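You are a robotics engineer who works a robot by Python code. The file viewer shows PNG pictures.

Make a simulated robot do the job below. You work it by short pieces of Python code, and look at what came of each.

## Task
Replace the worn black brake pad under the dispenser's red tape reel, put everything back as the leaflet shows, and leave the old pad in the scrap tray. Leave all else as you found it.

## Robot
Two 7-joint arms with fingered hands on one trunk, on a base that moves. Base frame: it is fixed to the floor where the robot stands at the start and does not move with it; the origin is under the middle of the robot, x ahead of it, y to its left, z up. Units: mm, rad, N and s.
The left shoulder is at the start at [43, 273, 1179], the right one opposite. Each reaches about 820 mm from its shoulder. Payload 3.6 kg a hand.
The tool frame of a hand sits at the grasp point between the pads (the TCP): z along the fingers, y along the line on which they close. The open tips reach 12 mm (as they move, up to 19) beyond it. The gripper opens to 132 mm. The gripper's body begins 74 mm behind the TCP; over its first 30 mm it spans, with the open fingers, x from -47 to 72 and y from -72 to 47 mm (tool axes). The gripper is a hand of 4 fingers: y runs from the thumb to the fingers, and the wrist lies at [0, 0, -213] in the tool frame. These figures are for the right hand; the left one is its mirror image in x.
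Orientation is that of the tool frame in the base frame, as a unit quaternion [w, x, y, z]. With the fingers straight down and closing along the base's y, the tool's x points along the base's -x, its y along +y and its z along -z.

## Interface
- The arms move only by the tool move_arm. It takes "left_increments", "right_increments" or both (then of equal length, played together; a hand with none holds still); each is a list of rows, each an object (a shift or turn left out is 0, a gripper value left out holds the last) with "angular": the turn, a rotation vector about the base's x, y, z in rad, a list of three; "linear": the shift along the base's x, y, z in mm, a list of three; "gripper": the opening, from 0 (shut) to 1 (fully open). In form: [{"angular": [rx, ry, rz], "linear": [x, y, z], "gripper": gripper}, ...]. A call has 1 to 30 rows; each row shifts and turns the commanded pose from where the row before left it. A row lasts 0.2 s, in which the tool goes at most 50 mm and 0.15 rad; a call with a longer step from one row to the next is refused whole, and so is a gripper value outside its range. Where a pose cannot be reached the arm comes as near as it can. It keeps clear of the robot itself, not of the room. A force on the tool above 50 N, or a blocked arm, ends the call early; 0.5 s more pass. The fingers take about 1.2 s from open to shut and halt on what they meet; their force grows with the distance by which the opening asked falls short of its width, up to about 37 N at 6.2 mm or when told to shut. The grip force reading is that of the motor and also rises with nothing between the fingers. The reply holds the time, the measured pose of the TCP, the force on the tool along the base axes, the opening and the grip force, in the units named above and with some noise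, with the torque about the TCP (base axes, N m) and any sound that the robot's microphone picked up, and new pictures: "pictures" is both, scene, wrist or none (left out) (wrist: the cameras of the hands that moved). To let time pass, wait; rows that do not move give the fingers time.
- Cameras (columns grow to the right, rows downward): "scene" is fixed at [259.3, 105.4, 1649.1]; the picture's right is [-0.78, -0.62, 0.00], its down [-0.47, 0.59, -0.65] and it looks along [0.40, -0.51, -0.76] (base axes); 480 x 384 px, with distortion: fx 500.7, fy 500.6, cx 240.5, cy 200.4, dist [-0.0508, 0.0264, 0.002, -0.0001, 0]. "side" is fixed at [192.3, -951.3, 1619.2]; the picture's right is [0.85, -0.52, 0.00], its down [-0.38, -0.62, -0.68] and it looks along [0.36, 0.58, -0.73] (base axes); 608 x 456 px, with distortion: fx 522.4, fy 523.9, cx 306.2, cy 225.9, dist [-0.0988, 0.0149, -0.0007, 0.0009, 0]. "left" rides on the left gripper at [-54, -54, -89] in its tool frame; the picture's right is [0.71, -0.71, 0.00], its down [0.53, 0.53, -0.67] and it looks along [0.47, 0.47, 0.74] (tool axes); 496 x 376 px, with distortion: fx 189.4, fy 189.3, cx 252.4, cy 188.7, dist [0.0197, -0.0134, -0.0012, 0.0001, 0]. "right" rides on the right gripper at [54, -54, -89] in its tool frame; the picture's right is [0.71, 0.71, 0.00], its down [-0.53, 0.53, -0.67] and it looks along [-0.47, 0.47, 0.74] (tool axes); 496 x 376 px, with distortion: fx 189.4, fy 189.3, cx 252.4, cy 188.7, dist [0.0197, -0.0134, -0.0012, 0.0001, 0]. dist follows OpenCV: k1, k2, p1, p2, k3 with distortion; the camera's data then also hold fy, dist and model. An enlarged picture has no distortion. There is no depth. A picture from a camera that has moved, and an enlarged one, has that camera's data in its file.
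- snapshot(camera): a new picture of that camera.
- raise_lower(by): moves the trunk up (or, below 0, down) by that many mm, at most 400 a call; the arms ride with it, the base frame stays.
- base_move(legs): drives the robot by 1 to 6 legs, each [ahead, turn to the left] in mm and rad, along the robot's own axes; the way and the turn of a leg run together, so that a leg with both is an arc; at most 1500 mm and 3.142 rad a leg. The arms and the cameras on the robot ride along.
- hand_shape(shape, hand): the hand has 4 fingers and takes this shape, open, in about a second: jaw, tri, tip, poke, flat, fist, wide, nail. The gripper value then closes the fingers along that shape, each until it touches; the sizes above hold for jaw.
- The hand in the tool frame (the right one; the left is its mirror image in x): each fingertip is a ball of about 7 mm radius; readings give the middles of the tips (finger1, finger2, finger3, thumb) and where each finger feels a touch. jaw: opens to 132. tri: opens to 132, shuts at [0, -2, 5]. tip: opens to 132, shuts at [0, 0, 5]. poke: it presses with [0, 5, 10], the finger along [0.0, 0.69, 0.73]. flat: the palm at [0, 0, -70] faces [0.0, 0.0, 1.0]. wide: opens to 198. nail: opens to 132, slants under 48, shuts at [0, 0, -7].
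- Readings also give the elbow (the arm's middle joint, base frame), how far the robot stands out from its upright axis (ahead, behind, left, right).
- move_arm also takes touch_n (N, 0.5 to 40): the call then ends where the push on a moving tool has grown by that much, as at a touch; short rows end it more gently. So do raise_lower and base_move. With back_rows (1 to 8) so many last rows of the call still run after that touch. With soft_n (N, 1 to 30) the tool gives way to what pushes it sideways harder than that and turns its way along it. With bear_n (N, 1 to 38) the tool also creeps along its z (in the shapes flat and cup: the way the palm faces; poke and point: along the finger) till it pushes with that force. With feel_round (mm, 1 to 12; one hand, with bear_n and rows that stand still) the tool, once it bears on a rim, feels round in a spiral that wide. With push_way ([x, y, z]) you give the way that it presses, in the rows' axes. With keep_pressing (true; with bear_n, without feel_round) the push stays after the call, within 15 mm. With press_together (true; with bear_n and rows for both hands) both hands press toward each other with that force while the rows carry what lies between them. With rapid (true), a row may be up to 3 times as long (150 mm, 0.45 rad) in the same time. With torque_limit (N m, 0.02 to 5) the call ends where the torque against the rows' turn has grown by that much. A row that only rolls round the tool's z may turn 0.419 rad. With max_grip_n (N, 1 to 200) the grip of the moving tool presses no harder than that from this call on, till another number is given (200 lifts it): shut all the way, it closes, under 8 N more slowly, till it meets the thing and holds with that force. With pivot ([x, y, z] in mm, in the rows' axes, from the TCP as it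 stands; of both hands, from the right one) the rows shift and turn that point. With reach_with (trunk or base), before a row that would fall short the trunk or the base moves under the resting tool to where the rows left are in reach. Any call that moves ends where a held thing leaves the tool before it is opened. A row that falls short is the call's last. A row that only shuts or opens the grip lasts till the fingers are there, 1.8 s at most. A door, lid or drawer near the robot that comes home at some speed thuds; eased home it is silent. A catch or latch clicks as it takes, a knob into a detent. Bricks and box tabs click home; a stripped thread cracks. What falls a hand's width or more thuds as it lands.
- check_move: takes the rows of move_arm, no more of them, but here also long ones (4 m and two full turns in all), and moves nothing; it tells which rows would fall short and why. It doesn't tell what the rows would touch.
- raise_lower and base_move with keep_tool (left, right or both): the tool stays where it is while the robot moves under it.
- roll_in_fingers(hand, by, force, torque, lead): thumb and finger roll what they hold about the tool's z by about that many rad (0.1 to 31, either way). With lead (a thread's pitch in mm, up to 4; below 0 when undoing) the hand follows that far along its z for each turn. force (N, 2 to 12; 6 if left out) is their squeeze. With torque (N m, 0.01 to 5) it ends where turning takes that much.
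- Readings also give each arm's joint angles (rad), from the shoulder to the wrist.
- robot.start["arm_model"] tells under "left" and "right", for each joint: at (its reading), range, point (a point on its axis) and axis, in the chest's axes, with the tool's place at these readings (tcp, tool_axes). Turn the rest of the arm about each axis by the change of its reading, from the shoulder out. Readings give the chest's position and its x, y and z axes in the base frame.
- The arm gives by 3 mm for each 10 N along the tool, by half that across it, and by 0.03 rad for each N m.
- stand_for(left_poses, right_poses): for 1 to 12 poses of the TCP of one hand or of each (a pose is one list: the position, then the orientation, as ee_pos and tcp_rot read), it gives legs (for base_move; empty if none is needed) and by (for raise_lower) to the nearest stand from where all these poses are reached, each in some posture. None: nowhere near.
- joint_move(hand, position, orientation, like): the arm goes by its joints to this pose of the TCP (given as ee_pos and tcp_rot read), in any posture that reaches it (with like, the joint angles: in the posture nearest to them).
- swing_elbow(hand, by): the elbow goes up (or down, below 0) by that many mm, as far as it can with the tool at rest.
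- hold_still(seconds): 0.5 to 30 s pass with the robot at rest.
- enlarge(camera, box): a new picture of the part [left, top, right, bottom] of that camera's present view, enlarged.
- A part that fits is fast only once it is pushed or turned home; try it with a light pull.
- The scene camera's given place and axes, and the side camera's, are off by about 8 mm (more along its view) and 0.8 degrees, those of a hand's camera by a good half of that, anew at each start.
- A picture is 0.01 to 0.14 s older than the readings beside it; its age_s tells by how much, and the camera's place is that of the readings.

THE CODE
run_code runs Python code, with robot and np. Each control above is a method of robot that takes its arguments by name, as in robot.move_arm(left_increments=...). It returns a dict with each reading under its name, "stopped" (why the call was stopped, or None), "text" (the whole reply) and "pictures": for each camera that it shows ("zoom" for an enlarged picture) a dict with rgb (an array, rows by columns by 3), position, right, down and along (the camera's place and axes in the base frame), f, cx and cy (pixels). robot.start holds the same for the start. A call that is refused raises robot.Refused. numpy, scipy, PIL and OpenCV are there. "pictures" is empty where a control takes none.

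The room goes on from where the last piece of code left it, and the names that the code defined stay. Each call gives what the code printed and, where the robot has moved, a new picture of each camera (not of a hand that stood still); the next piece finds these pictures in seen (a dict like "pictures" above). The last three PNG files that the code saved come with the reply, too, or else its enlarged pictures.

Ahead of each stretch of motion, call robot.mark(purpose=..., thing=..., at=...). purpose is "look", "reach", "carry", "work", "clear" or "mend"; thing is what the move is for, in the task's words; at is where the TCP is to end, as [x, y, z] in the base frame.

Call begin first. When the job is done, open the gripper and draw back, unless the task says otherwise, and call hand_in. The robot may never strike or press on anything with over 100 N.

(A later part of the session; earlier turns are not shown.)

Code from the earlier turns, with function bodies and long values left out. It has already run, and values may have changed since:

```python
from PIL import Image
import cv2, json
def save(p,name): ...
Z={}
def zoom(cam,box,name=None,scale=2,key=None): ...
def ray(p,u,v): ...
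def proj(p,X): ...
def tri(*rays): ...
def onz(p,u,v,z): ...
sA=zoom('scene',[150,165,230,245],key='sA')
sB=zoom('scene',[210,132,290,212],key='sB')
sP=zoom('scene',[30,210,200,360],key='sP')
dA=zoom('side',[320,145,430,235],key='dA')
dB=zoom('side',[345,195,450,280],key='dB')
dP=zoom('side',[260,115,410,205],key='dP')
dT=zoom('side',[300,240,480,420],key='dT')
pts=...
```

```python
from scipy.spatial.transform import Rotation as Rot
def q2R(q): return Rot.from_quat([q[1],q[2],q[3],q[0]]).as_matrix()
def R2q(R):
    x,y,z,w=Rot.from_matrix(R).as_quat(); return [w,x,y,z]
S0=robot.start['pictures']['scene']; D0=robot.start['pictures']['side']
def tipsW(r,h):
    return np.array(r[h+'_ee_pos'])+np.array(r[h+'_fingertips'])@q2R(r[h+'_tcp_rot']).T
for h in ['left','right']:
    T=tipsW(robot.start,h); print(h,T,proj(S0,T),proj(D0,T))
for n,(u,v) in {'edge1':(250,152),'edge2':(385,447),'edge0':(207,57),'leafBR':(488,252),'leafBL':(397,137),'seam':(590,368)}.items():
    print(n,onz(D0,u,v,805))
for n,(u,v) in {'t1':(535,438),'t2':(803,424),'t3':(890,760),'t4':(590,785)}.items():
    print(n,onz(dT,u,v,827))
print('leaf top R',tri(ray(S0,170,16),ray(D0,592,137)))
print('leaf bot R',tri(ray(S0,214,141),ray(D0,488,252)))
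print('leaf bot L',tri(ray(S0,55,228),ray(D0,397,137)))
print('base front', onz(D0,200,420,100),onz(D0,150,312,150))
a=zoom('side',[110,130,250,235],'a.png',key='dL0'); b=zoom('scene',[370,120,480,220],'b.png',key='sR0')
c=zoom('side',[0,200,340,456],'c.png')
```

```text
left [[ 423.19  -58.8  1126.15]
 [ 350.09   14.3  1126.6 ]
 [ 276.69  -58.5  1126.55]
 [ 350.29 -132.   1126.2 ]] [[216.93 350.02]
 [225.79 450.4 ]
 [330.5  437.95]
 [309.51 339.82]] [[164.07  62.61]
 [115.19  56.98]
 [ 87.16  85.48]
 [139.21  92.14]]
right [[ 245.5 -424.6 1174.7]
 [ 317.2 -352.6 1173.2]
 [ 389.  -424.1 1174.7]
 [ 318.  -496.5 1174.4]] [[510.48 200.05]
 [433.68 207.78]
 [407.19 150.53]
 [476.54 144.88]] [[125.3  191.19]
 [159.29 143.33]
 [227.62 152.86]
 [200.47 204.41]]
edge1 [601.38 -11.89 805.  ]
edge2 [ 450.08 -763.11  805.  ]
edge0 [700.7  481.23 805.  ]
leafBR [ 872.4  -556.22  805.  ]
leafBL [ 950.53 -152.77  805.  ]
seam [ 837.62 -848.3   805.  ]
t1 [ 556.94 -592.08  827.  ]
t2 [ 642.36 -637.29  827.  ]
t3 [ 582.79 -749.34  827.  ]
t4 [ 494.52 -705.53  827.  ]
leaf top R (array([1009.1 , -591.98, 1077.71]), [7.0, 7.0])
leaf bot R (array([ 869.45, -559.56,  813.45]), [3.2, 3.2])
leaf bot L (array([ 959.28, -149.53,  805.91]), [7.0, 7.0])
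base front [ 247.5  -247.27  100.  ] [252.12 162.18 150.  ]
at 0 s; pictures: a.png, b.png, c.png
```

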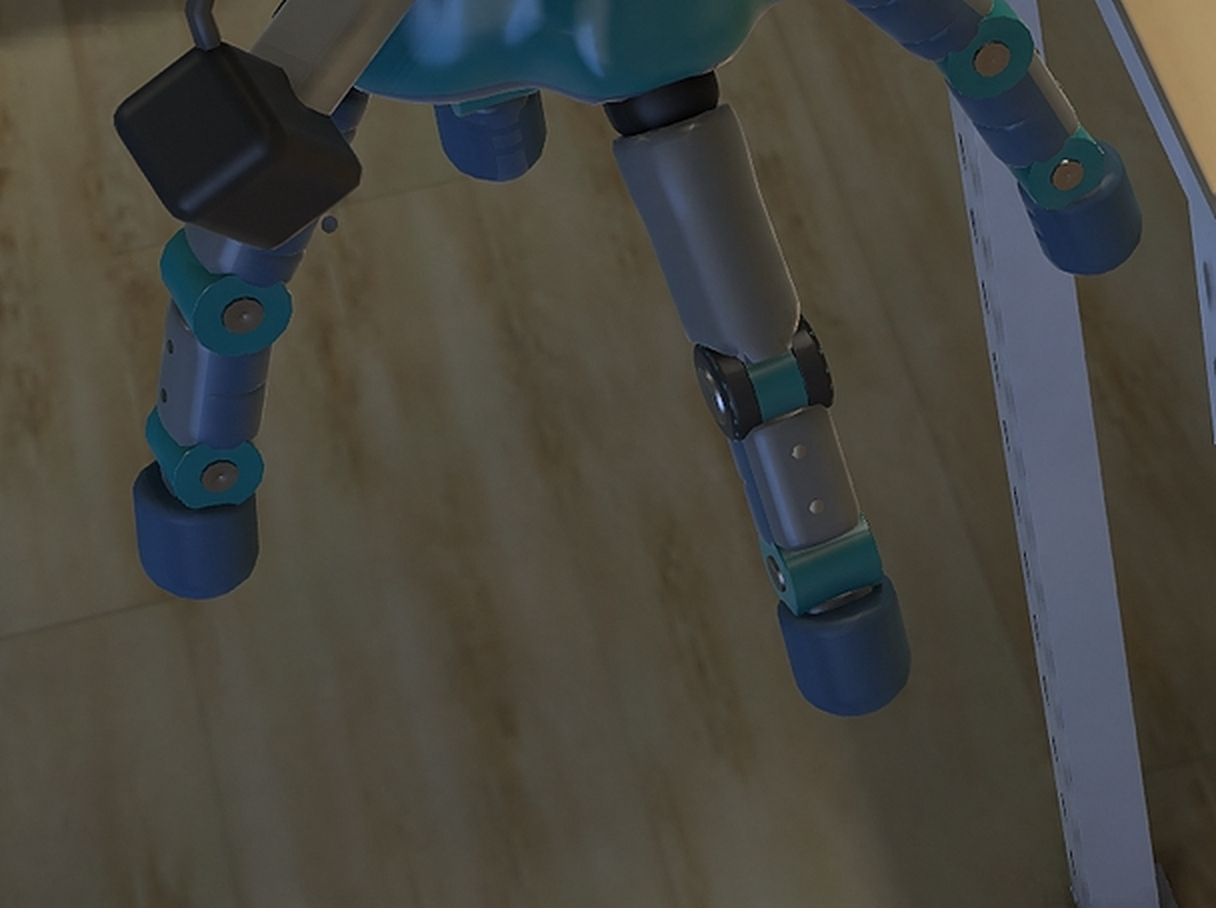

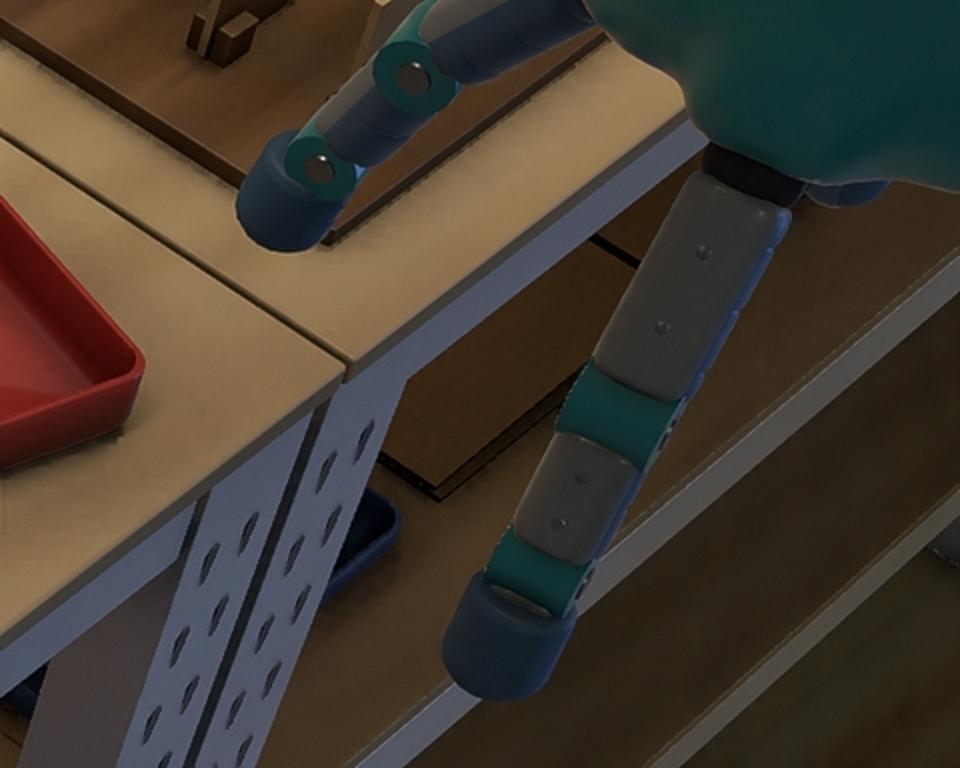

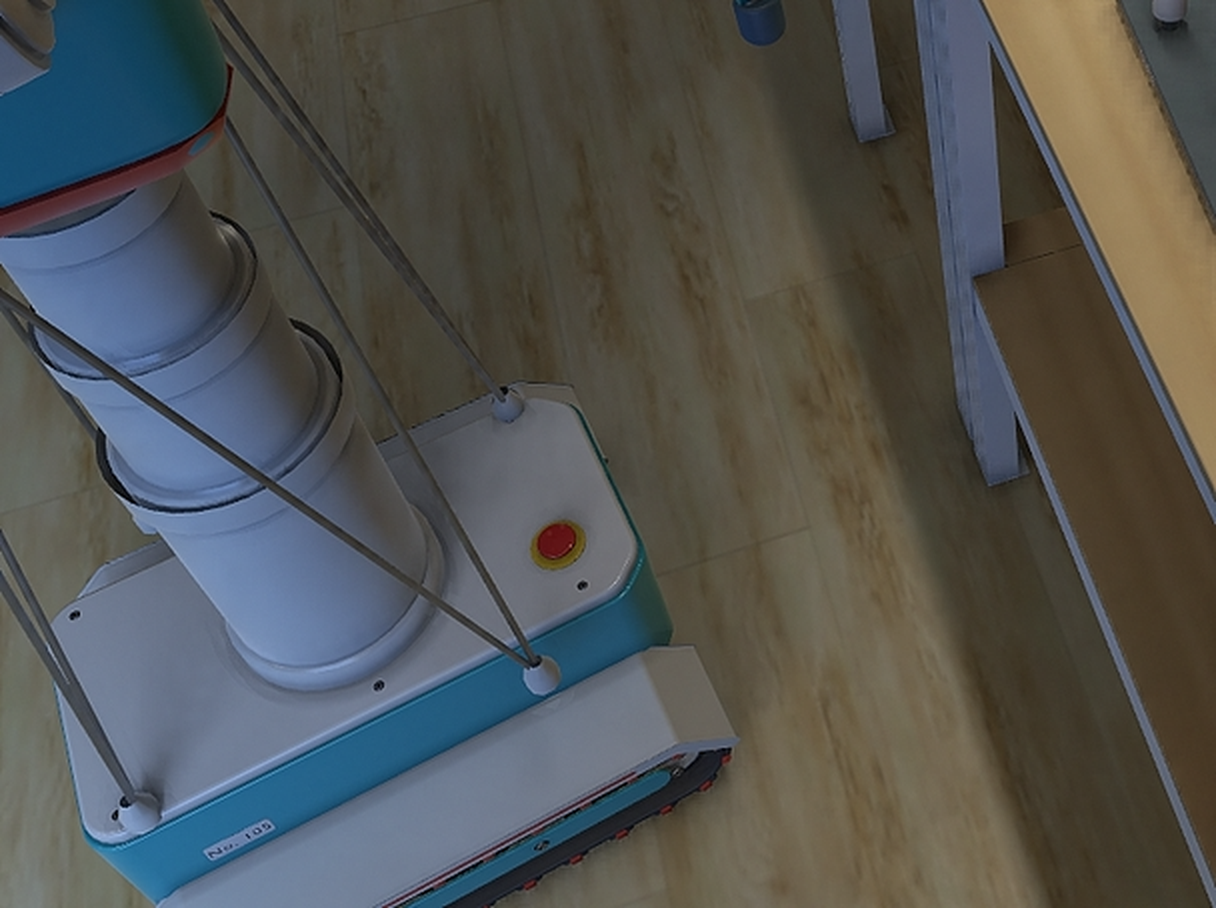

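```python
T=tipsW(robot.start,'right')
for k in ['dL0','sR0']:
    p=Z[k]; print(k,p['f'],proj(p,T),[np.linalg.norm(t-p['position'])/(p['f']*2) for t in T])
a=zoom('side',[110,165,160,210],'a.png',key='t1'); b=zoom('scene',[410,180,455,220],'b.png',key='t2')
print(proj(a,T),a['f'],proj(b,T),b['f'])
c=zoom('right',[40,50,200,230],'c.png')
Qd=[0,0,1,0]
poses=[[738,-337,950]+Qd,[700,-476,950]+Qd,[668,-140,825]+Qd,[775,-90,825]+Qd,[570,-670,840]+Qd,[738,-337,1020]+Qd]
print(robot.stand_for(right_poses=poses)['text'])
```

```text
dL0 2213.1 [[ 140.23  530.81]
 [ 434.99  122.74]
 [1024.72  207.91]
 [ 793.38  645.27]] [np.float64(0.1561718173618492), np.float64(0.17101344127399287), np.float64(0.16200918569344075), np.float64(0.1465031951466173)]
sR0 1899.8 [[1142.78  614.9 ]
 [ 543.63  675.19]
 [ 340.08  238.04]
 [ 878.73  191.9 ]] [np.float64(0.18724056360500266), np.float64(0.17449765283443522), np.float64(0.19019556640386517), np.float64(0.20233981820167157)]
[[ 413.1   530.37]
 [1104.5  -426.81]
 [2487.8  -227.03]
 [1945.16  798.85]] 5191.1 [[2006.26  383.15]
 [ 502.05  534.51]
 [  -8.99 -562.98]
 [1343.34 -678.82]] 4769.6
legs: [[300.0, 0.0]]
by: 0.0
at 0 s; pictures: scene, side, a.png, b.png, c.png
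```

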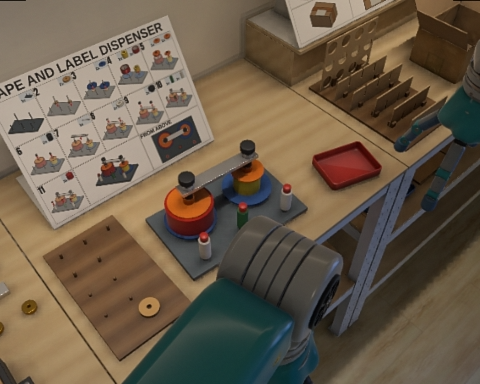

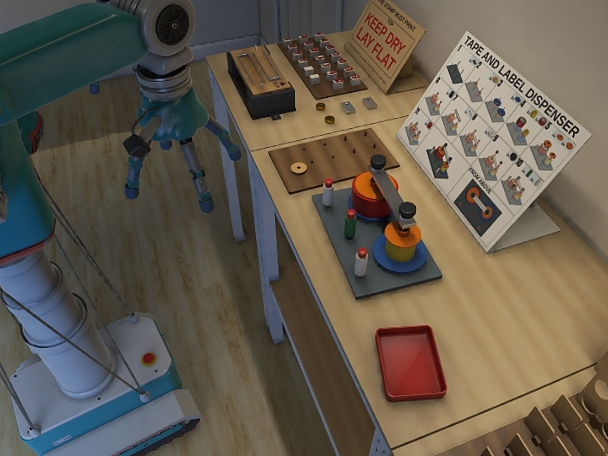

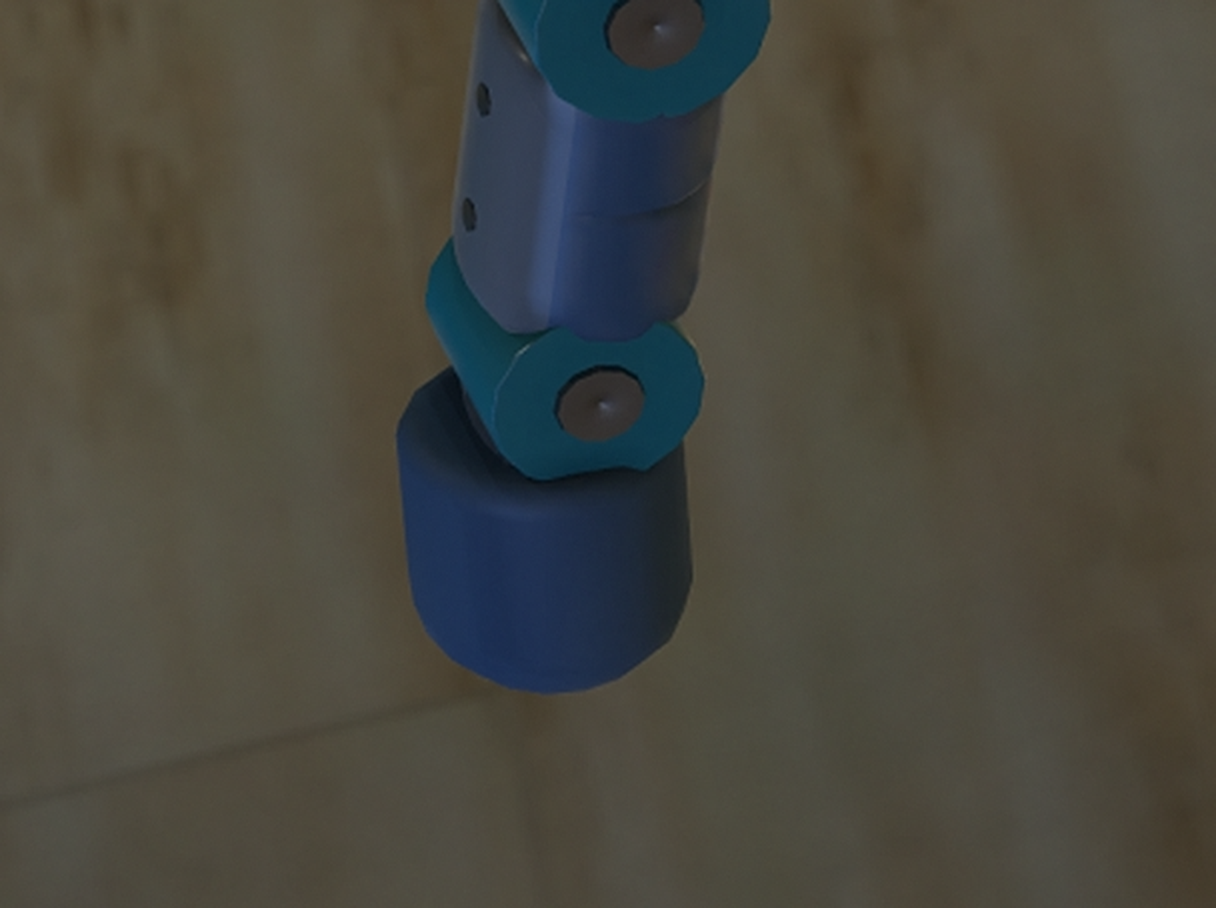

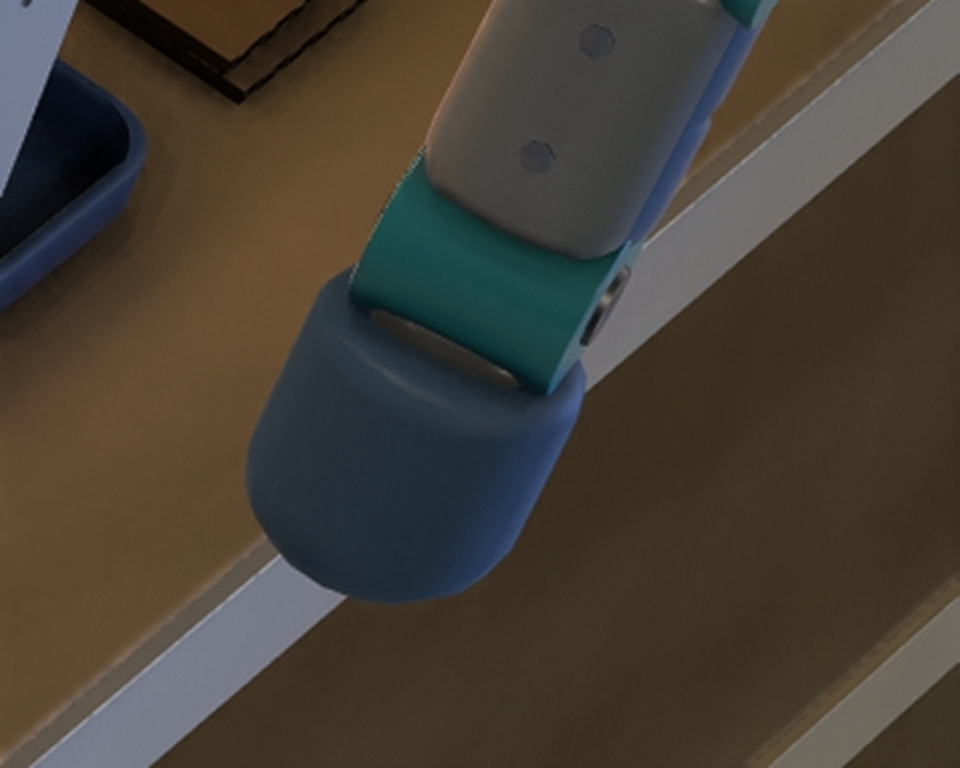

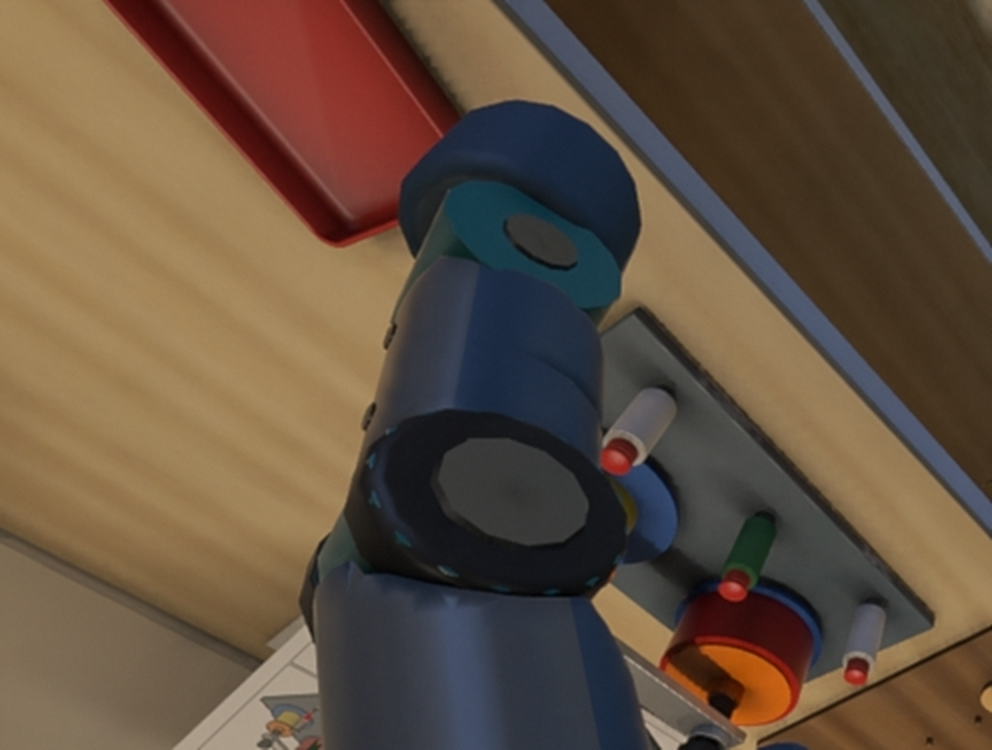

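```python
from scipy.optimize import least_squares
CAM0={'scene':S0,'side':D0}
def camof(p):
    if np.linalg.norm(np.array(p['position'])-S0['position'])<1: return 'scene'
    if np.linalg.norm(np.array(p['position'])-D0['position'])<1: return 'side'
    return None
CORR={'scene':np.zeros(6),'side':np.zeros(6)}
def fix(p,corr=None):
    c=camof(p)
    if c is None: return p
    x=(corr or CORR)[c]; R=Rot.from_rotvec(x[3:]).as_matrix()
    q=dict(p); q['position']=np.array(p['position'])+x[:3]
    for k in ['right','down','along']: q[k]=R@np.array(p[k])
    return q
known=[(Z['dL0'],197,537,T[2],1.0),(Z['dL0'],492,122,T[1],1.0),(Z['dL0'],1080,212,T[0],1.0),(Z['dL0'],846,652,T[3],1.0),(Z['sR0'],505,643,T[1],1.0),(Z['sR0'],288,197,T[0],1.0)]
pts['leafTR']=[(S0,170,16),(D0,592,137)]
pts['leafBR']=[(S0,214,141),(D0,488,252)]
level=[['knobA','knobB'],['peg_s1','peg_s2','peg_s3','peg_s4'],['peg_l1','peg_l2','peg_l3','peg_l4','peg_l5'],['board_c1','board_c2','board_c3'],['capW1','capG','capW2']]
ptknown={}
def offs(p,u,v,X):
    o,d=ray(p,u,v); w=X-o; e=w-d*(w@d); return np.array([e@p['right'],e@p['down']])
def BA(verbose=True):
    def res(x):
        c={'scene':x[:6],'side':x[6:]}; r=[]
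        for k in c: r+=list(c[k][:3]/6)+list(c[k][3:]/0.009)
        for p,u,v,X,s in known: r+=list(offs(fix(p,c),u,v,X)/s)
        P={}
        for k,v in pts.items():
            rs=[ray(fix(a[0],c),a[1],a[2]) for a in v]
            X,_=tri(*rs); P[k]=X
            s=1.5 if k.startswith('leaf') else 0.3
            n=np.cross(rs[0][1],rs[1][1]); n/=np.linalg.norm(n)
            r.append((rs[0][0]-rs[1][0])@n/s)
            if k in ptknown:
                Xk,sk=ptknown[k]; r+=list((X-Xk)/np.array(sk))
        for g in level:
            z=np.array([P[k][2] for k in g]); r+=list((z-z.mean())/0.3)
        res.P=P
        return np.array(r)
    s=least_squares(res,np.zeros(12),x_scale=[1,1,1,.001,.001,.001]*2)
    res(s.x); CORR['scene']=s.x[:6]; CORR['side']=s.x[6:]
    if verbose:
        print(s.x[:3],s.x[3:6]*57.3,s.x[6:9],s.x[9:]*57.3,'cost',s.cost); print(s.fun[12:])
        for k,v in res.P.items(): print(k,v)
    return res.P
P=BA()
```

```text
[  33.92 -256.48 -285.79] [-4.81  0.89 -7.33] [  64.28  301.16 -298.58] [7.92 1.11 0.37] cost 18474.9585946608
[100.12 -42.61   0.91 -17.06 -76.55  31.17  28.4   14.55 -26.05   0.35  70.99  21.74   4.15   5.07  -4.15  -1.92  -2.56  -0.61  -0.96   0.25   0.99   2.57
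   3.79   5.35   2.45   8.62  -2.05  -6.98  -8.54 -15.33   1.07   0.26  -7.74  13.76   3.12  -1.31   1.31   1.38  -4.33   4.26  -1.3    2.05  -2.87   4.4
   0.22  -3.8    7.79  -4.31  -3.48  -0.16  -0.73   0.89]
knobA [ 459.89 -378.3  1095.52]
knobB [ 440.03 -438.01 1096.31]
pad [ 432.86 -291.94 1051.59]
peg_s1 [ 452.58 -269.29 1053.82]
peg_s2 [ 448.16 -290.45 1052.11]
peg_s3 [ 472.54 -275.44 1054.68]
peg_s4 [ 468.1  -296.52 1053.02]
peg_l1 [ 492.45 -281.58 1057.76]
peg_l2 [ 488.11 -302.53 1056.29]
peg_l3 [ 512.11 -287.52 1058.47]
peg_l4 [ 507.57 -308.52 1057.21]
peg_l5 [ 503.07 -329.79 1056.01]
board_c1 [ 524.01 -280.41 1054.93]
board_c2 [ 510.43 -343.38 1051.3 ]
board_c3 [ 423.63 -249.46 1051.55]
capW1 [ 427.61 -353.14 1073.57]
capG [ 419.62 -396.64 1073.39]
capW2 [ 400.86 -436.08 1073.88]
bar_c1 [ 456.33 -368.79 1085.75]
bar_c2 [ 431.9  -442.85 1086.36]
plate_c [ 422.07 -331.76 1047.92]
leafTR [ 552.82 -491.87 1144.8 ]
leafBR [ 492.31 -470.57 1051.79]
at 0 s; pictures: none, as the robot has not moved
```

```python
def BA(verbose=True):
    sc=np.array([6,6,6,.009,.009,.009]*2)
    def res(y):
        x=y*sc
        c={'scene':x[:6],'side':x[6:]}; r=list(y)
        for p,u,v,X,s in known: r+=list(offs(fix(p,c),u,v,X)/s)
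        P={}
        for k,v in pts.items():
            rs=[ray(fix(a[0],c),a[1],a[2]) for a in v]
            X,_=tri(*rs); P[k]=X
            s=1.5 if k.startswith('leaf') else 0.3
            n=np.cross(rs[0][1],rs[1][1]); n/=np.linalg.norm(n)
            r.append((rs[0][0]-rs[1][0])@n/s)
            if k in ptknown:
                Xk,sk=ptknown[k]; r+=list((X-Xk)/np.array(sk))
        for g in level:
            z=np.array([P[k][2] for k in g]); r+=list((z-z.mean())/0.3)
        res.P=P
        return np.array(r)
    y=np.zeros(12)
    for it in range(6):
        r0=res(y); J=np.stack([(res(y+1e-3*e)-r0)/1e-3 for e in np.eye(12)],1)
        if verbose and it==0: print('r0',r0[12:])
        y=y-np.linalg.lstsq(J,r0,rcond=None)[0]
    r0=res(y); x=y*sc; CORR['scene']=x[:6]; CORR['side']=x[6:]
    if verbose:
        print(x[:3],x[3:6]*57.3,x[6:9],x[9:]*57.3,'cost',r0@r0); print(r0[12:])
        for k,v in res.P.items(): print(k,v)
    return res.P
P=BA()
```

```text
r0 [ 118.94  -54.65   -8.67    0.45 -136.54   48.54   -7.29   -0.94    5.46    5.23  129.65   72.42   34.11   34.64   20.04   23.41   23.22   28.13   26.41
   30.89   29.73   35.52   33.64   33.01   35.8    35.52   14.98   23.8    25.02   23.48   30.73   31.5    18.92    9.31    4.21   -4.8     4.8    -2.96
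    2.39   -1.97    2.53   -3.26    1.69   -4.66    1.54    4.69   -5.4     7.47   -2.07   -6.65    0.67    5.98]
[  33.9  -256.52 -285.78] [-4.81  0.88 -7.34] [  64.21  301.1  -298.49] [7.91 1.11 0.36] cost 36949.92073589713
[100.13 -42.63   0.89 -17.07 -76.56  31.17  28.4   14.53 -26.05   0.37  70.99  21.74   4.14   5.06  -4.15  -1.93  -2.56  -0.62  -0.97   0.25   0.99   2.57
   3.8    5.35   2.46   8.63  -2.06  -6.99  -8.53 -15.31   1.06   0.26  -7.73  13.75   3.12  -1.31   1.31   1.38  -4.33   4.25  -1.3    2.05  -2.86   4.39
   0.22  -3.8    7.78  -4.31  -3.47  -0.16  -0.73   0.89]
knobA [ 459.93 -378.36 1095.5 ]
knobB [ 440.06 -438.07 1096.28]
pad [ 432.91 -291.99 1051.55]
peg_s1 [ 452.64 -269.34 1053.78]
peg_s2 [ 448.22 -290.51 1052.06]
peg_s3 [ 472.61 -275.5  1054.64]
peg_s4 [ 468.16 -296.58 1052.97]
peg_l1 [ 492.52 -281.64 1057.72]
peg_l2 [ 488.18 -302.6  1056.25]
peg_l3 [ 512.19 -287.58 1058.42]
peg_l4 [ 507.64 -308.59 1057.17]
peg_l5 [ 503.13 -329.86 1055.96]
board_c1 [ 524.09 -280.47 1054.88]
board_c2 [ 510.5  -343.45 1051.25]
board_c3 [ 423.68 -249.5  1051.5 ]
capW1 [ 427.65 -353.2  1073.54]
capG [ 419.66 -396.7  1073.36]
capW2 [ 400.89 -436.14 1073.85]
bar_c1 [ 456.37 -368.85 1085.72]
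bar_c2 [ 431.93 -442.92 1086.33]
plate_c [ 422.12 -331.81 1047.88]
leafTR [ 552.87 -491.97 1144.79]
leafBR [ 492.37 -470.66 1051.75]
at 0 s; pictures: none, as the robot has not moved
```

```python
known=[(Z['dL0'],197,537,T[0],1.0),(Z['dL0'],492,122,T[1],1.0),(Z['dL0'],1080,212,T[2],1.0),(Z['dL0'],846,652,T[3],1.0),(Z['sR0'],505,643,T[1],1.0),(Z['sR0'],288,197,T[2],1.0)]
P=BA()
```

```text
r0 [-7.49 -0.77 -8.67  0.45 -8.61 -0.51 -7.29 -0.94  5.46  5.23  8.7   7.59 34.11 34.64 20.04 23.41 23.22 28.13 26.41 30.89 29.73 35.52 33.64 33.01 35.8  35.52
 14.98 23.8  25.02 23.48 30.73 31.5  18.92  9.31  4.21 -4.8   4.8  -2.96  2.39 -1.97  2.53 -3.26  1.69 -4.66  1.54  4.69 -5.4   7.47 -2.07 -6.65  0.67  5.98]
[ -4.64  -9.78 -19.43] [-0.37 -0.15 -0.37] [-6.46 -4.45 -0.25] [ 0.49 -0.17  0.33] cost 52.19827284521873
[ 0.55 -0.77 -0.1   1.59 -0.69  0.75  0.19 -0.86 -0.5  -0.49  0.7   0.24  0.5   2.04  0.23  0.75  0.46  1.24 -0.4  -0.13 -1.1   0.97 -0.58 -0.96  0.08  0.67
 -0.07 -0.83 -0.41 -0.94 -0.84  0.9  -0.84 -0.29 -2.79 -0.52  0.52 -0.75 -0.35  0.65  0.45 -0.17  0.31 -0.99  0.85 -0.01 -0.53 -0.02  0.55  0.25  0.57 -0.83]
knobA [ 720.65 -338.9   967.64]
knobB [ 684.69 -475.54  967.96]
pad [ 649.37 -147.53  840.49]
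peg_s1 [698.75 -89.53 838.98]
peg_s2 [ 689.25 -140.62  839.09]
peg_s3 [752.05 -99.45 839.4 ]
peg_s4 [ 742.41 -150.53  839.33]
peg_l1 [ 804.99 -109.67  846.2 ]
peg_l2 [ 795.52 -160.56  846.34]
peg_l3 [ 858.56 -119.4   845.95]
peg_l4 [ 848.46 -170.69  846.5 ]
peg_l5 [ 839.31 -221.99  846.25]
board_c1 [892.16 -98.95 832.  ]
board_c2 [ 863.2  -252.79  832.15]
board_c3 [621.89 -49.05 832.32]
capW1 [ 638.63 -288.48  910.29]
capG [ 627.11 -387.28  910.39]
capW2 [ 589.   -478.62  909.97]
bar_c1 [ 712.32 -318.69  940.81]
bar_c2 [ 667.81 -489.14  940.32]
plate_c [ 627.35 -241.68  836.84]
leafTR [ 986.08 -592.21 1085.13]
leafBR [ 848.79 -559.04  827.55]
at 0 s; pictures: none, as the robot has not moved
```

```python
robot.mark(purpose='reach',thing='black knob over the red tape reel',at=[543,-424,1179])
r=robot.base_move(legs=[[225,0]])
print(r['text'])
LAST=r
print({k:v for k,v in r['pictures']['scene'].items() if k!='rgb'})
```

```text
clock: 2.0
left_ee_pos: [580.3, -56.9, 1129.5]
left_tcp_rot: [-0.001, -0.003, 1.0, 0.0]
left_force: [-0.2, -0.1, 0.2]
left_torque: [0.01, 0.01, 0.01]
left_finger_gap: 132.0
left_grip_force: 0.0
left_shape: jaw
left_fingertips: [[-73.2, -0.5, 5.1], [-0.1, 72.6, 4.8], [73.3, -0.2, 5.0], [-0.3, -73.7, 5.2]]
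left_joint angles: [2.189, 0.419, -1.436, 1.489, -0.963, 1.496, -0.082]
left_elbow: [530.5, 225.4, 1351.2]
right_ee_pos: [550.2, -422.4, 1178.1]
right_tcp_rot: [0.0, -0.002, 1.0, 0.0]
right_force: [0.1, 0.7, 0.0]
right_torque: [-0.01, 0.0, 0.05]
right_finger_gap: 131.9
right_grip_force: 0.0
right_shape: jaw
right_fingertips: [[72.2, -0.3, 4.6], [0.5, 71.7, 6.1], [-71.3, 0.2, 4.6], [-0.3, -72.2, 4.9]]
right_joint angles: [0.176, 2.381, 0.084, 1.873, -0.73, 1.545, 1.888]
right_elbow: [271.8, -496.2, 1379.7]
trunk travel left (down, up): [-425.0, 251.0]
robot x, y, heading: [229.4, -3.7, 0.004]
stands out: [432.0, 260.0, 341.0, 570.0]
chest position: [235.6, -0.0, 1146.6]
chest axes: [[0.9995, 0.0036, -0.0302], [-0.0036, 1.0, 0.0001], [0.0302, 0.0, 0.9995]]
{'position': array([ 259.3,  105.4, 1649.1]), 'right': array([-0.78, -0.62,  0.  ]), 'down': array([-0.47,  0.59, -0.65]), 'along': array([ 0.4 , -0.51, -0.76]), 'f': 500.7, 'cx': 240.5, 'cy': 200.4, 'fy': 500.6, 'dist': array([-0.05,  0.03,  0.  , -0.  ,  0.  ]), 'model': 'radial', 'age_s': 0.028}
at 2 s; pictures: scene, right, left, side
```

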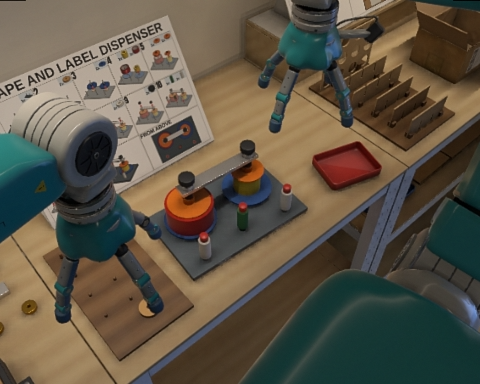

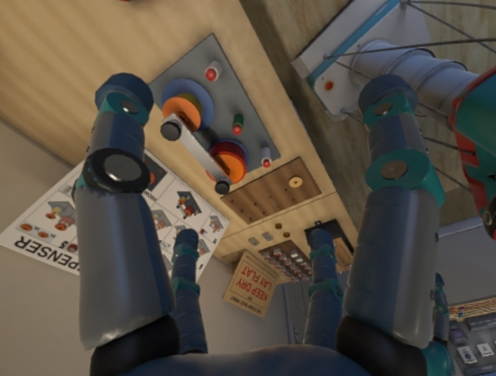

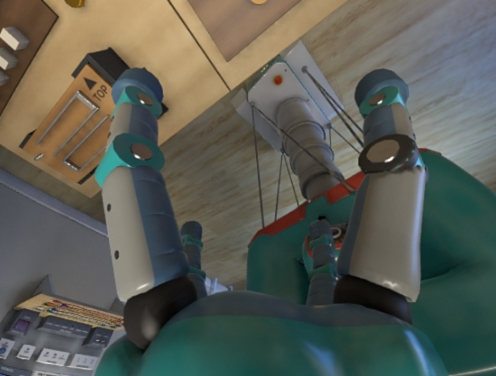

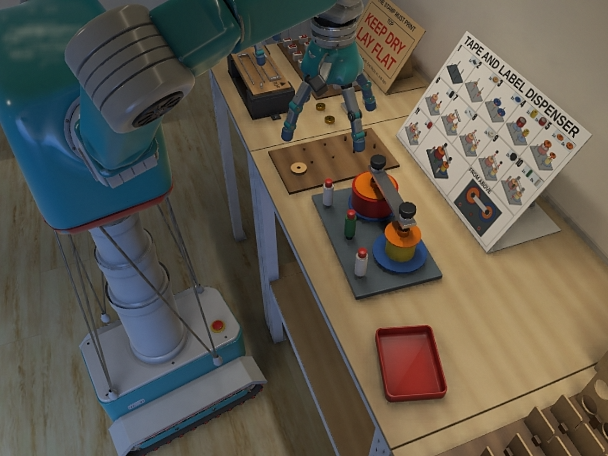

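```python
from PIL import ImageDraw
def circle(c,r,R=np.eye(3),n=72):
    t=np.linspace(0,2*np.pi,n+1); return np.array(c)+r*(np.outer(np.cos(t),R[:,0])+np.outer(np.sin(t),R[:,1]))
def look(cam,X,half=60,key=None,scale=2):
    p0=fix(CAM0[cam]); u,v=proj(p0,X)[0]; d=np.linalg.norm(np.array(X)-p0['position']); h=half*p0['f']/d
    H,W=CAM0[cam]['rgb'].shape[:2]; w=h*W/H
    box=[int(max(0,u-w)),int(max(0,v-h)),int(min(W,u+w)),int(min(H,v+h))]
    return zoom(cam,box,scale=scale,key=key)
def show(p,name,curves=(),points=(),gain=1.0,col=(0,255,0)):
    s=p.get('scale',1); a=p['rgb'].astype(float)
    if gain!=1: a=255*(a/255)**(1/gain)
    im=Image.fromarray(np.clip(a,0,255).astype(np.uint8)); im=im.resize((int(im.width*s),int(im.height*s)),Image.LANCZOS)
    d=ImageDraw.Draw(im); q=fix(p)
    for c in curves:
        uv=proj(q,c)
        for i in range(0,len(uv)-1,2): d.line([tuple(uv[i]),tuple(uv[i+1])],fill=col,width=1)
    for X in points:
        u,v=proj(q,X)[0]; d.line([u-6,v,u+6,v],fill=(255,0,255)); d.line([u,v-6,u,v+6],fill=(255,0,255))
    im.save(name)
def tipcurves(r,h):
    R=q2R(r[h+'_tcp_rot']); Tt=tipsW(r,h); cs=[]
    for t in Tt: cs+=[circle(t+R[:,2]*3,9.5,R),circle(t-R[:,2]*9,9.5,R)]
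    return cs,list(Tt)
r1=r
TR=tipsW(r,'right'); TL=tipsW(r,'left')
a=look('scene',TR.mean(0),75,'sR1'); show(a,'a.png',*tipcurves(r,'right'),gain=1.3)
b=look('side',TR.mean(0),75,'dR1'); show(b,'b.png',*tipcurves(r,'right'),gain=1.3)
c=look('scene',TL.mean(0),75,'sL1'); show(c,'c.png',*tipcurves(r,'left'),gain=1.3)
print(proj(fix(a),TR),proj(fix(b),TR),proj(fix(c),TL))
```

```text
[[807.88 541.33]
 [265.74 591.81]
 [182.5  255.24]
 [676.66 217.52]] [[233.22 601.33]
 [384.13 265.87]
 [965.27 335.05]
 [870.63 694.63]] [[234.26 191.  ]
 [172.02 661.59]
 [762.22 598.95]
 [760.04 138.51]]
at 2 s; pictures: a.png, b.png, c.png
```

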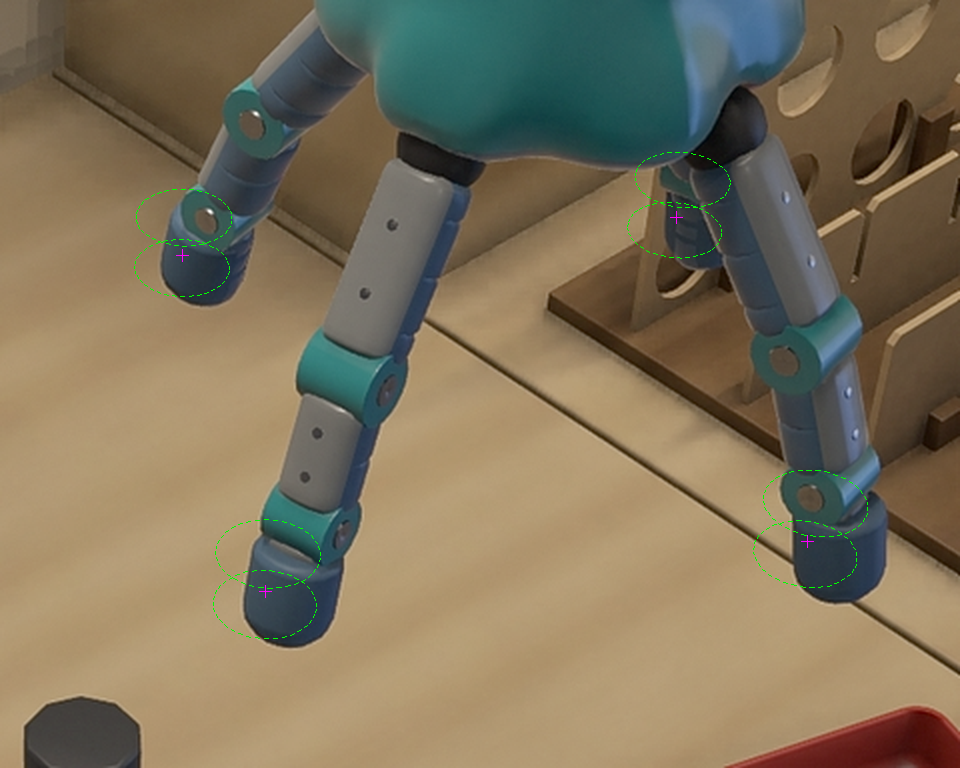

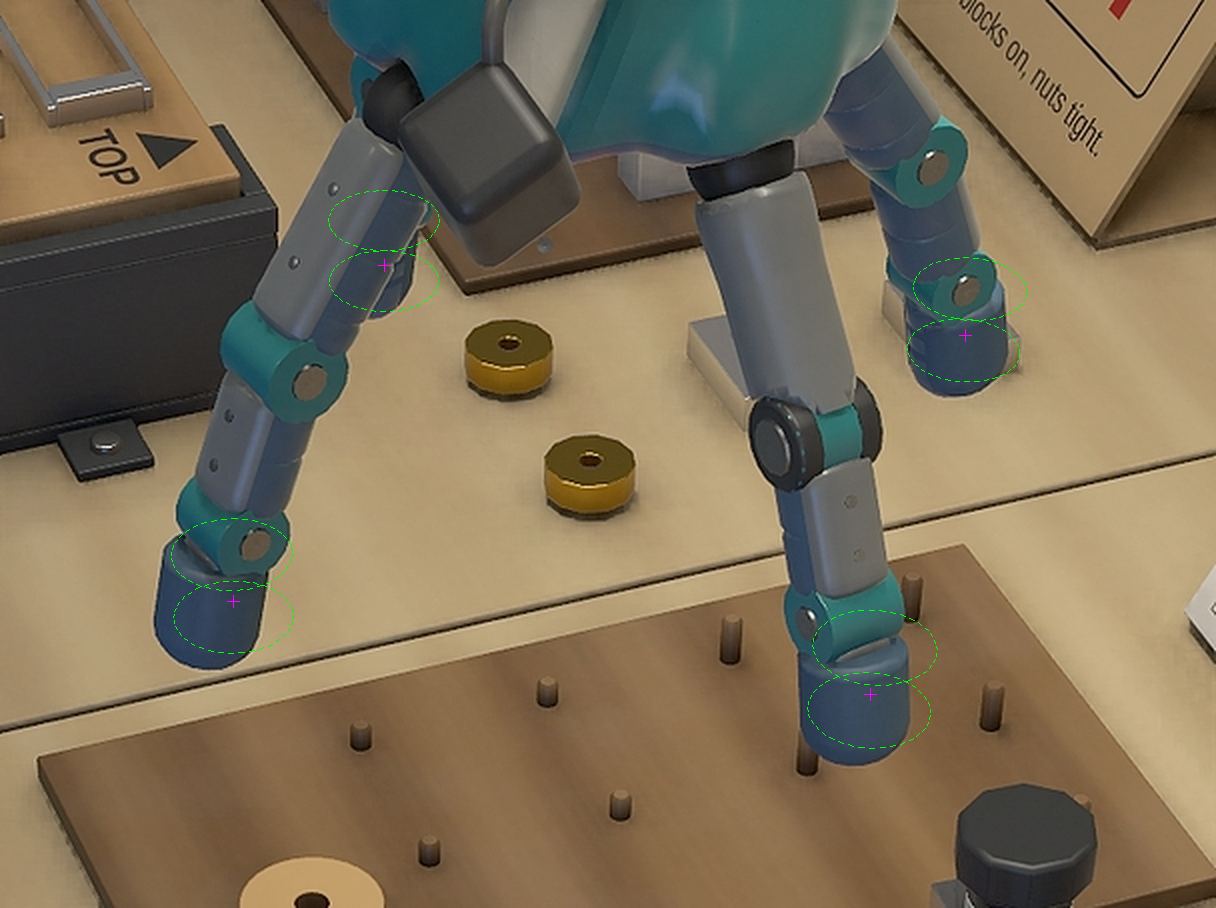

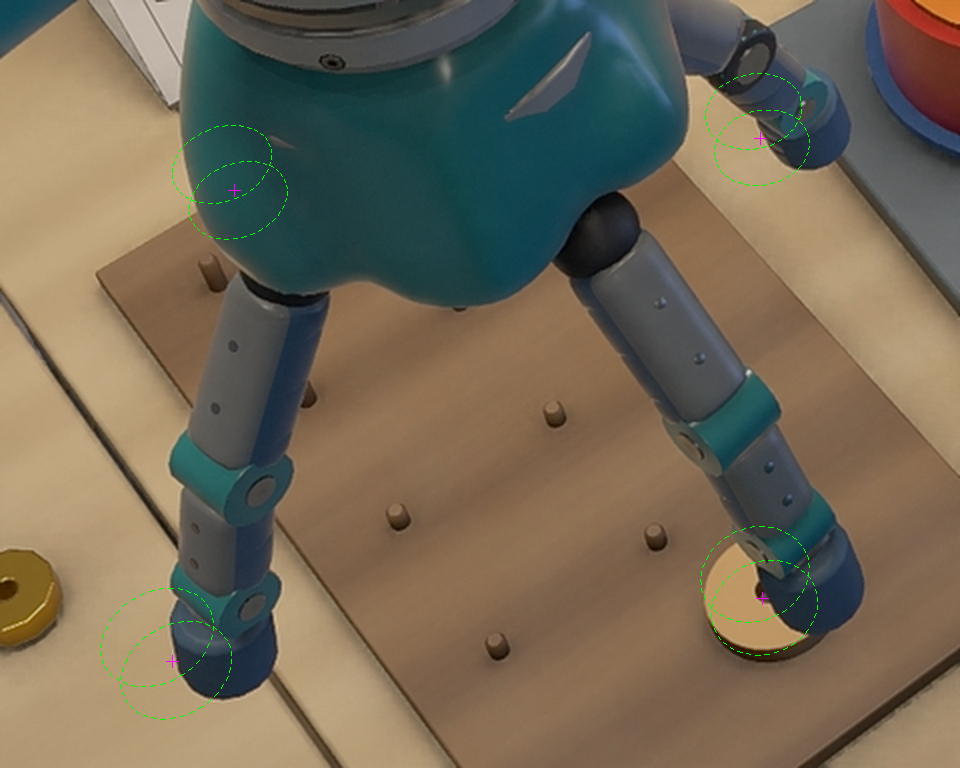

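```python
up=np.array([0,0,1.4])
known=[(Z['dL0'],196,543,T[0]+up,3.0),(Z['dL0'],492,130,T[1]+up,3.0),(Z['dL0'],1085,220,T[2]+up,3.0),(Z['dL0'],850,657,T[3]+up,3.0),(Z['sR0'],500,645,T[1]+up,3.0),(Z['sR0'],285,203,T[2]+up,3.0),
(Z['sR1'],838,557,TR[0]+up,1),(Z['sR1'],290,600,TR[1]+up,1),(Z['sR1'],203,265,TR[2]+up,1),
(Z['dR1'],208,617,TR[0]+up,1),(Z['dR1'],957,347,TR[2]+up,1),(Z['dR1'],855,712,TR[3]+up,1),
(Z['sL1'],225,648,TL[1]+up,1.3),(Z['sL1'],815,585,TL[2]+up,1.3),(Z['sL1'],810,130,TL[3]+up,1.3)]
P=BA()
w=zoom('right',[140,60,310,220],'a.png',key='w1'); print({k:v for k,v in w.items() if k!='rgb'})
show(w,'a.png',points=[P[k] for k in ['knobA','knobB','capW1','capG','capW2','pad','bar_c1','bar_c2']])
```

```text
r0 [-2.54 -0.89 -2.94 -0.64 -3.16 -0.94 -2.67 -0.88  2.18  1.33  3.14  1.85  5.15  3.57  8.48  4.48  9.87  4.71 -3.77 -5.61 -5.82 -6.37 -4.39 -5.85  6.78  1.81
  4.61  2.13  4.61  3.16 34.11 34.64 20.04 23.41 23.22 28.13 26.41 30.89 29.73 35.52 33.64 33.01 35.8  35.52 14.98 23.8  25.02 23.48 30.73 31.5  18.92  9.31
  4.21 -4.8   4.8  -2.96  2.39 -1.97  2.53 -3.26  1.69 -4.66  1.54  4.69 -5.4   7.47 -2.07 -6.65  0.67  5.98]
[ -2.54  -0.52 -10.36] [-0.35 -0.07 -0.46] [-6.46 -9.04  6.38] [ 0.57 -0.16  0.31] cost 67.32602212214739
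[ 0.24  0.14 -0.18  1.01 -0.92  0.67 -0.42  0.08  0.79 -0.38  1.28  0.03 -1.62 -1.65  0.94 -0.29  1.36  0.03  1.98  0.18 -1.66  0.88 -0.49 -0.26  0.35  0.23
 -1.04  0.3  -1.59  0.76  0.94  2.36  0.15  0.79  0.43  1.29 -0.43 -0.09 -1.11  0.99 -0.6  -1.02  0.02  0.56 -0.06 -0.78 -0.5  -1.26 -0.55  1.   -1.12 -0.08
 -2.88 -0.54  0.54 -0.73 -0.44  0.74  0.42 -0.1   0.26 -0.89  0.85 -0.12 -0.33 -0.15  0.48  0.23  0.55 -0.77]
knobA [ 727.01 -335.74  967.53]
knobB [ 690.41 -474.08  967.85]
pad [ 655.   -141.79  838.97]
peg_s1 [705.02 -83.11 837.49]
peg_s2 [ 695.35 -134.84  837.58]
peg_s3 [758.91 -93.21 837.94]
peg_s4 [ 749.1  -144.92  837.84]
peg_l1 [ 812.44 -103.62  844.83]
peg_l2 [ 802.81 -155.14  844.94]
peg_l3 [ 866.59 -113.53  844.59]
peg_l4 [ 856.32 -165.44  845.11]
peg_l5 [ 847.   -217.37  844.82]
board_c1 [900.56 -92.87 830.52]
board_c2 [ 871.1  -248.57  830.57]
board_c3 [627.31 -42.02 830.76]
capW1 [ 644.04 -284.58  909.52]
capG [ 632.24 -384.64  909.62]
capW2 [ 593.53 -477.1   909.22]
bar_c1 [ 718.58 -315.25  940.39]
bar_c2 [ 673.27 -487.82  939.91]
plate_c [ 632.6  -237.12  835.25]
leafTR [ 995.17 -592.38 1086.25]
leafBR [ 856.01 -558.52  825.9 ]
{'position': array([ 496.2, -477.7, 1267.3]), 'right': array([-0.71,  0.7 ,  0.  ]), 'down': array([0.53, 0.53, 0.67]), 'along': array([ 0.47,  0.47, -0.75]), 'f': 447.0, 'cx': 312.0, 'cy': 301.2, 'age_s': 0.031, 'scale': 2}
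at 2 s; pictures: a.png
```

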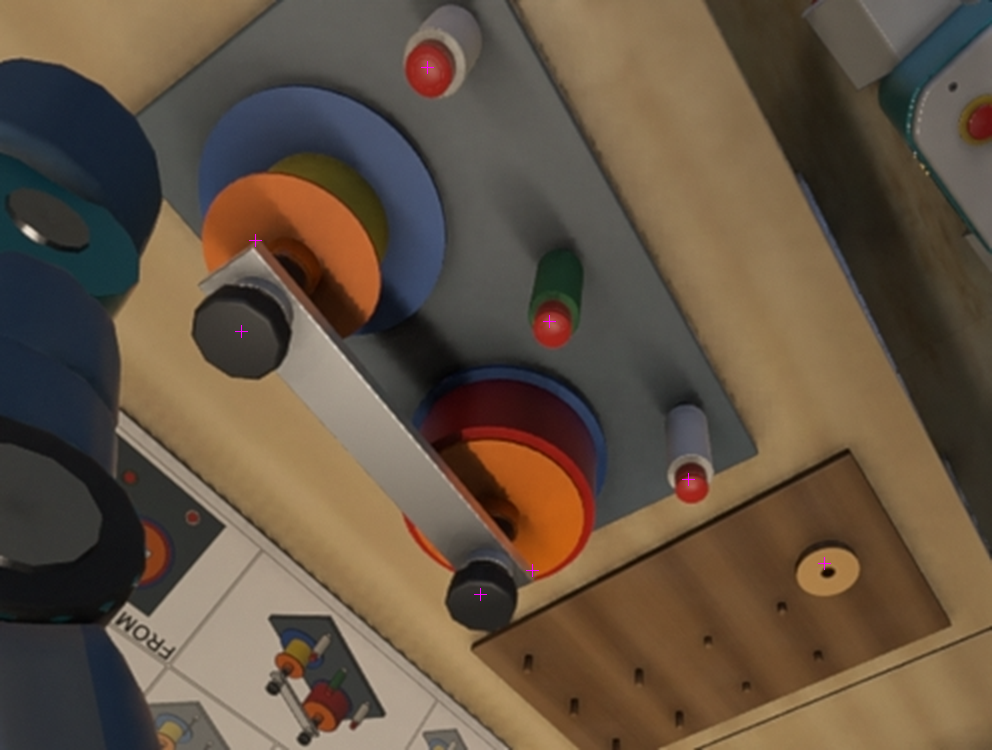

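```python
def fitcirc(obs,c=None,r=None,z=None):
    # obs: (pic,u,v) points on one level circle
    rs=[ray(fix(p),u,v) for p,u,v in obs]
    def un(x):
        x=list(x); cc=c if c is not None else [x.pop(0),x.pop(0)]; rr=r if r is not None else x.pop(0); zz=z if z is not None else x.pop(0); return cc,rr,zz
    def res(x):
        cc,rr,zz=un(x); return [np.linalg.norm((o+d*(zz-o[2])/d[2])[:2]-np.array(cc)[:2])-rr for o,d in rs]
    zz0=z if z is not None else fitcirc.z0
    Xm=np.array([o+d*(zz0-o[2])/d[2] for o,d in rs]); m=Xm.mean(0)
    x0=([] if c is not None else list(m[:2]))+([] if r is not None else [np.linalg.norm(Xm-m,axis=1).mean()])+([] if z is not None else [zz0])
    s=least_squares(res,x0); cc,rr,zz=un(s.x); return np.array([cc[0],cc[1],zz]),round(rr,2),np.round(s.fun,1)
A=P['knobA'][:2]; B=P['knobB'][:2]
fitcirc.z0=890
print('cap flange',fitcirc([(sA,258,345),(sA,679,335),(sA,470,509),(sA,300,447),(dA,402,392),(dA,600,545),(dA,817,410),(dA,480,287)]))
print('reel top',fitcirc([(sA,233,365),(sA,707,345),(sA,470,541),(dA,375,405),(dA,620,577),(dA,843,425)]))
fitcirc.z0=850
print('disc top',fitcirc([(sA,231,525),(sA,740,505),(sA,490,705),(dA,336,580),(dA,600,760)],c=A))
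print('discB top',fitcirc([(sB,207,517),(sB,689,517),(sB,470,699),(dB,337,575),(dB,660,822),(dB,923,630)]))
fitcirc.z0=900
print('hub top',fitcirc([(sA,412,318),(sA,523,316),(sA,467,347)],c=A))
print('hubB top',fitcirc([(sB,400,325),(sB,506,323),(sB,452,354),(dB,607,362),(dB,738,368),(dB,672,404)],c=B))
fitcirc.z0=965
print('knob top',fitcirc([(sA,366,100),(sA,522,96),(sA,524,135),(sA,447,58),(sA,446,170),(sA,368,138)],c=A))
def zat(p,u,v,c,r):
    return fitcirc([(p,u,v)],c=c,r=r)[0][2]
def rat(p,u,v,c):
    o,d=ray(fix(p),u,v); n=np.array([-d[1],d[0]]); n/=np.linalg.norm(n); return abs((np.array(c)-o[:2])@n)
print('r washer',rat(sB,398,212,B),rat(sB,512,212,B),rat(dB,627,235,B),rat(dB,767,242,B))
print('r spacer',rat(sB,494,295,B),rat(dB,728,355,B),rat(dB,624,340,B))
print('r knob',rat(dB,618,160,B),rat(dB,807,155,B))
for n,(u,v),rr,z0 in [('knob head bottom',(712,249),15.3,955),('washer top',(700,262),11.3,947),('washer bot',(697,292),11.3,940),('hub bot',(668,453),11,895),('spacer bot',(675,391),8.3,905)]:
    fitcirc.z0=z0; print(n,zat(dB,u,v,B,rr))
fitcirc.z0=845; print('reel bot',zat(sA,490,682,A,47.5),'disc bot',zat(sA,490,717,A,52), 'hubA bot');fitcirc.z0=895;print(zat(sA,470,387,A,11))
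zb=940.2
for n,a in {'FL':(sA,417,290),'BL':(sA,341,209),'FR':(dB,661,333),'BR':(dB,809,300)}.items(): print(n,onz(fix(a[0]),a[1],a[2],zb))
o,d=ray(fix(dB),659,362); X=P['bar_c2']; t=((X-o)[:2]@d[:2])/(d[:2]@d[:2]); print('bar bottom',o+t*d)
fitcirc.z0=839
print('pad',fitcirc([(sP,603,495),(sP,712,488),(sP,660,443),(sP,655,539),(dP,248,520),(dP,380,518),(dP,314,475),(dP,314,561)]))
print('pad hole',fitcirc([(sP,644,490),(sP,670,489),(sP,657,479),(sP,657,501),(dP,298,516),(dP,329,516),(dP,313,506),(dP,313,527)]))
fitcirc.z0=831;print('pad bot',zat(dP,314,579,P['pad'][:2],19.5))
```

```text
cap flange (array([ 727.31, -335.76,  899.72]), np.float64(42.98), array([ 0. , -0.4,  0.5, -0.7, -0.5,  0.4,  0. ,  0.6]))
reel top (array([ 727.75, -335.83,  895.5 ]), np.float64(48.33), array([-0.2,  0. ,  0.2, -0.1, -0.2,  0.2]))
disc top (array([ 727.01, -335.74,  848.79]), np.float64(53.57), array([ 0.7, -0.4,  0.1, -0.4,  0. ]))
discB top (array([ 691.25, -474.56,  848.23]), np.float64(53.78), array([ 0.,  0., -0., -0.,  0., -0.]))
hub top (array([ 727.01, -335.74,  911.9 ]), np.float64(11.62), array([-0.3,  0.4, -0.1]))
hubB top (array([ 690.41, -474.08,  912.61]), np.float64(11.71), array([ 0.1, -0.3, -0. , -0.3,  0.4,  0.2]))
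knob top (array([ 727.01, -335.74,  967.35]), np.float64(15.54), array([ 0.3, -0.1,  1. , -0.5, -0.8,  0. ]))
r washer 11.949462628975251 11.776776691088605 10.981499641345717 12.606552962772525
r spacer 8.507593278505803 9.948751407688091 8.256262693474213
r knob 14.72016470800814 16.19452579996239
knob head bottom 954.7699223728902
washer top 947.527773905386
washer bot 940.2016968931879
hub bot 898.9775179136406
spacer bot 912.1530436108768
reel bot 848.3282785379845 disc bot 842.3919048628542 hubA bot
898.9540764313336
FL [ 718.61 -315.33  940.2 ]
BL [ 744.74 -321.83  940.2 ]
FR [ 672.88 -488.07  940.2 ]
BR [ 699.48 -495.    940.2 ]
bar bottom [ 673.61 -488.17  932.71]
pad (array([ 655.1 , -142.01,  838.45]), np.float64(19.12), array([-0.1, -0. , -0.3, -0.2, -0. ,  0.1,  0.3,  0.2]))
pad hole (array([ 655.12, -141.86,  838.78]), np.float64(4.54), array([ 0. ,  0. , -0.2, -0.2, -0. , -0. ,  0.2,  0.2]))
pad bot 831.7204137179799
at 2 s; pictures: none, as the robot has not moved
```

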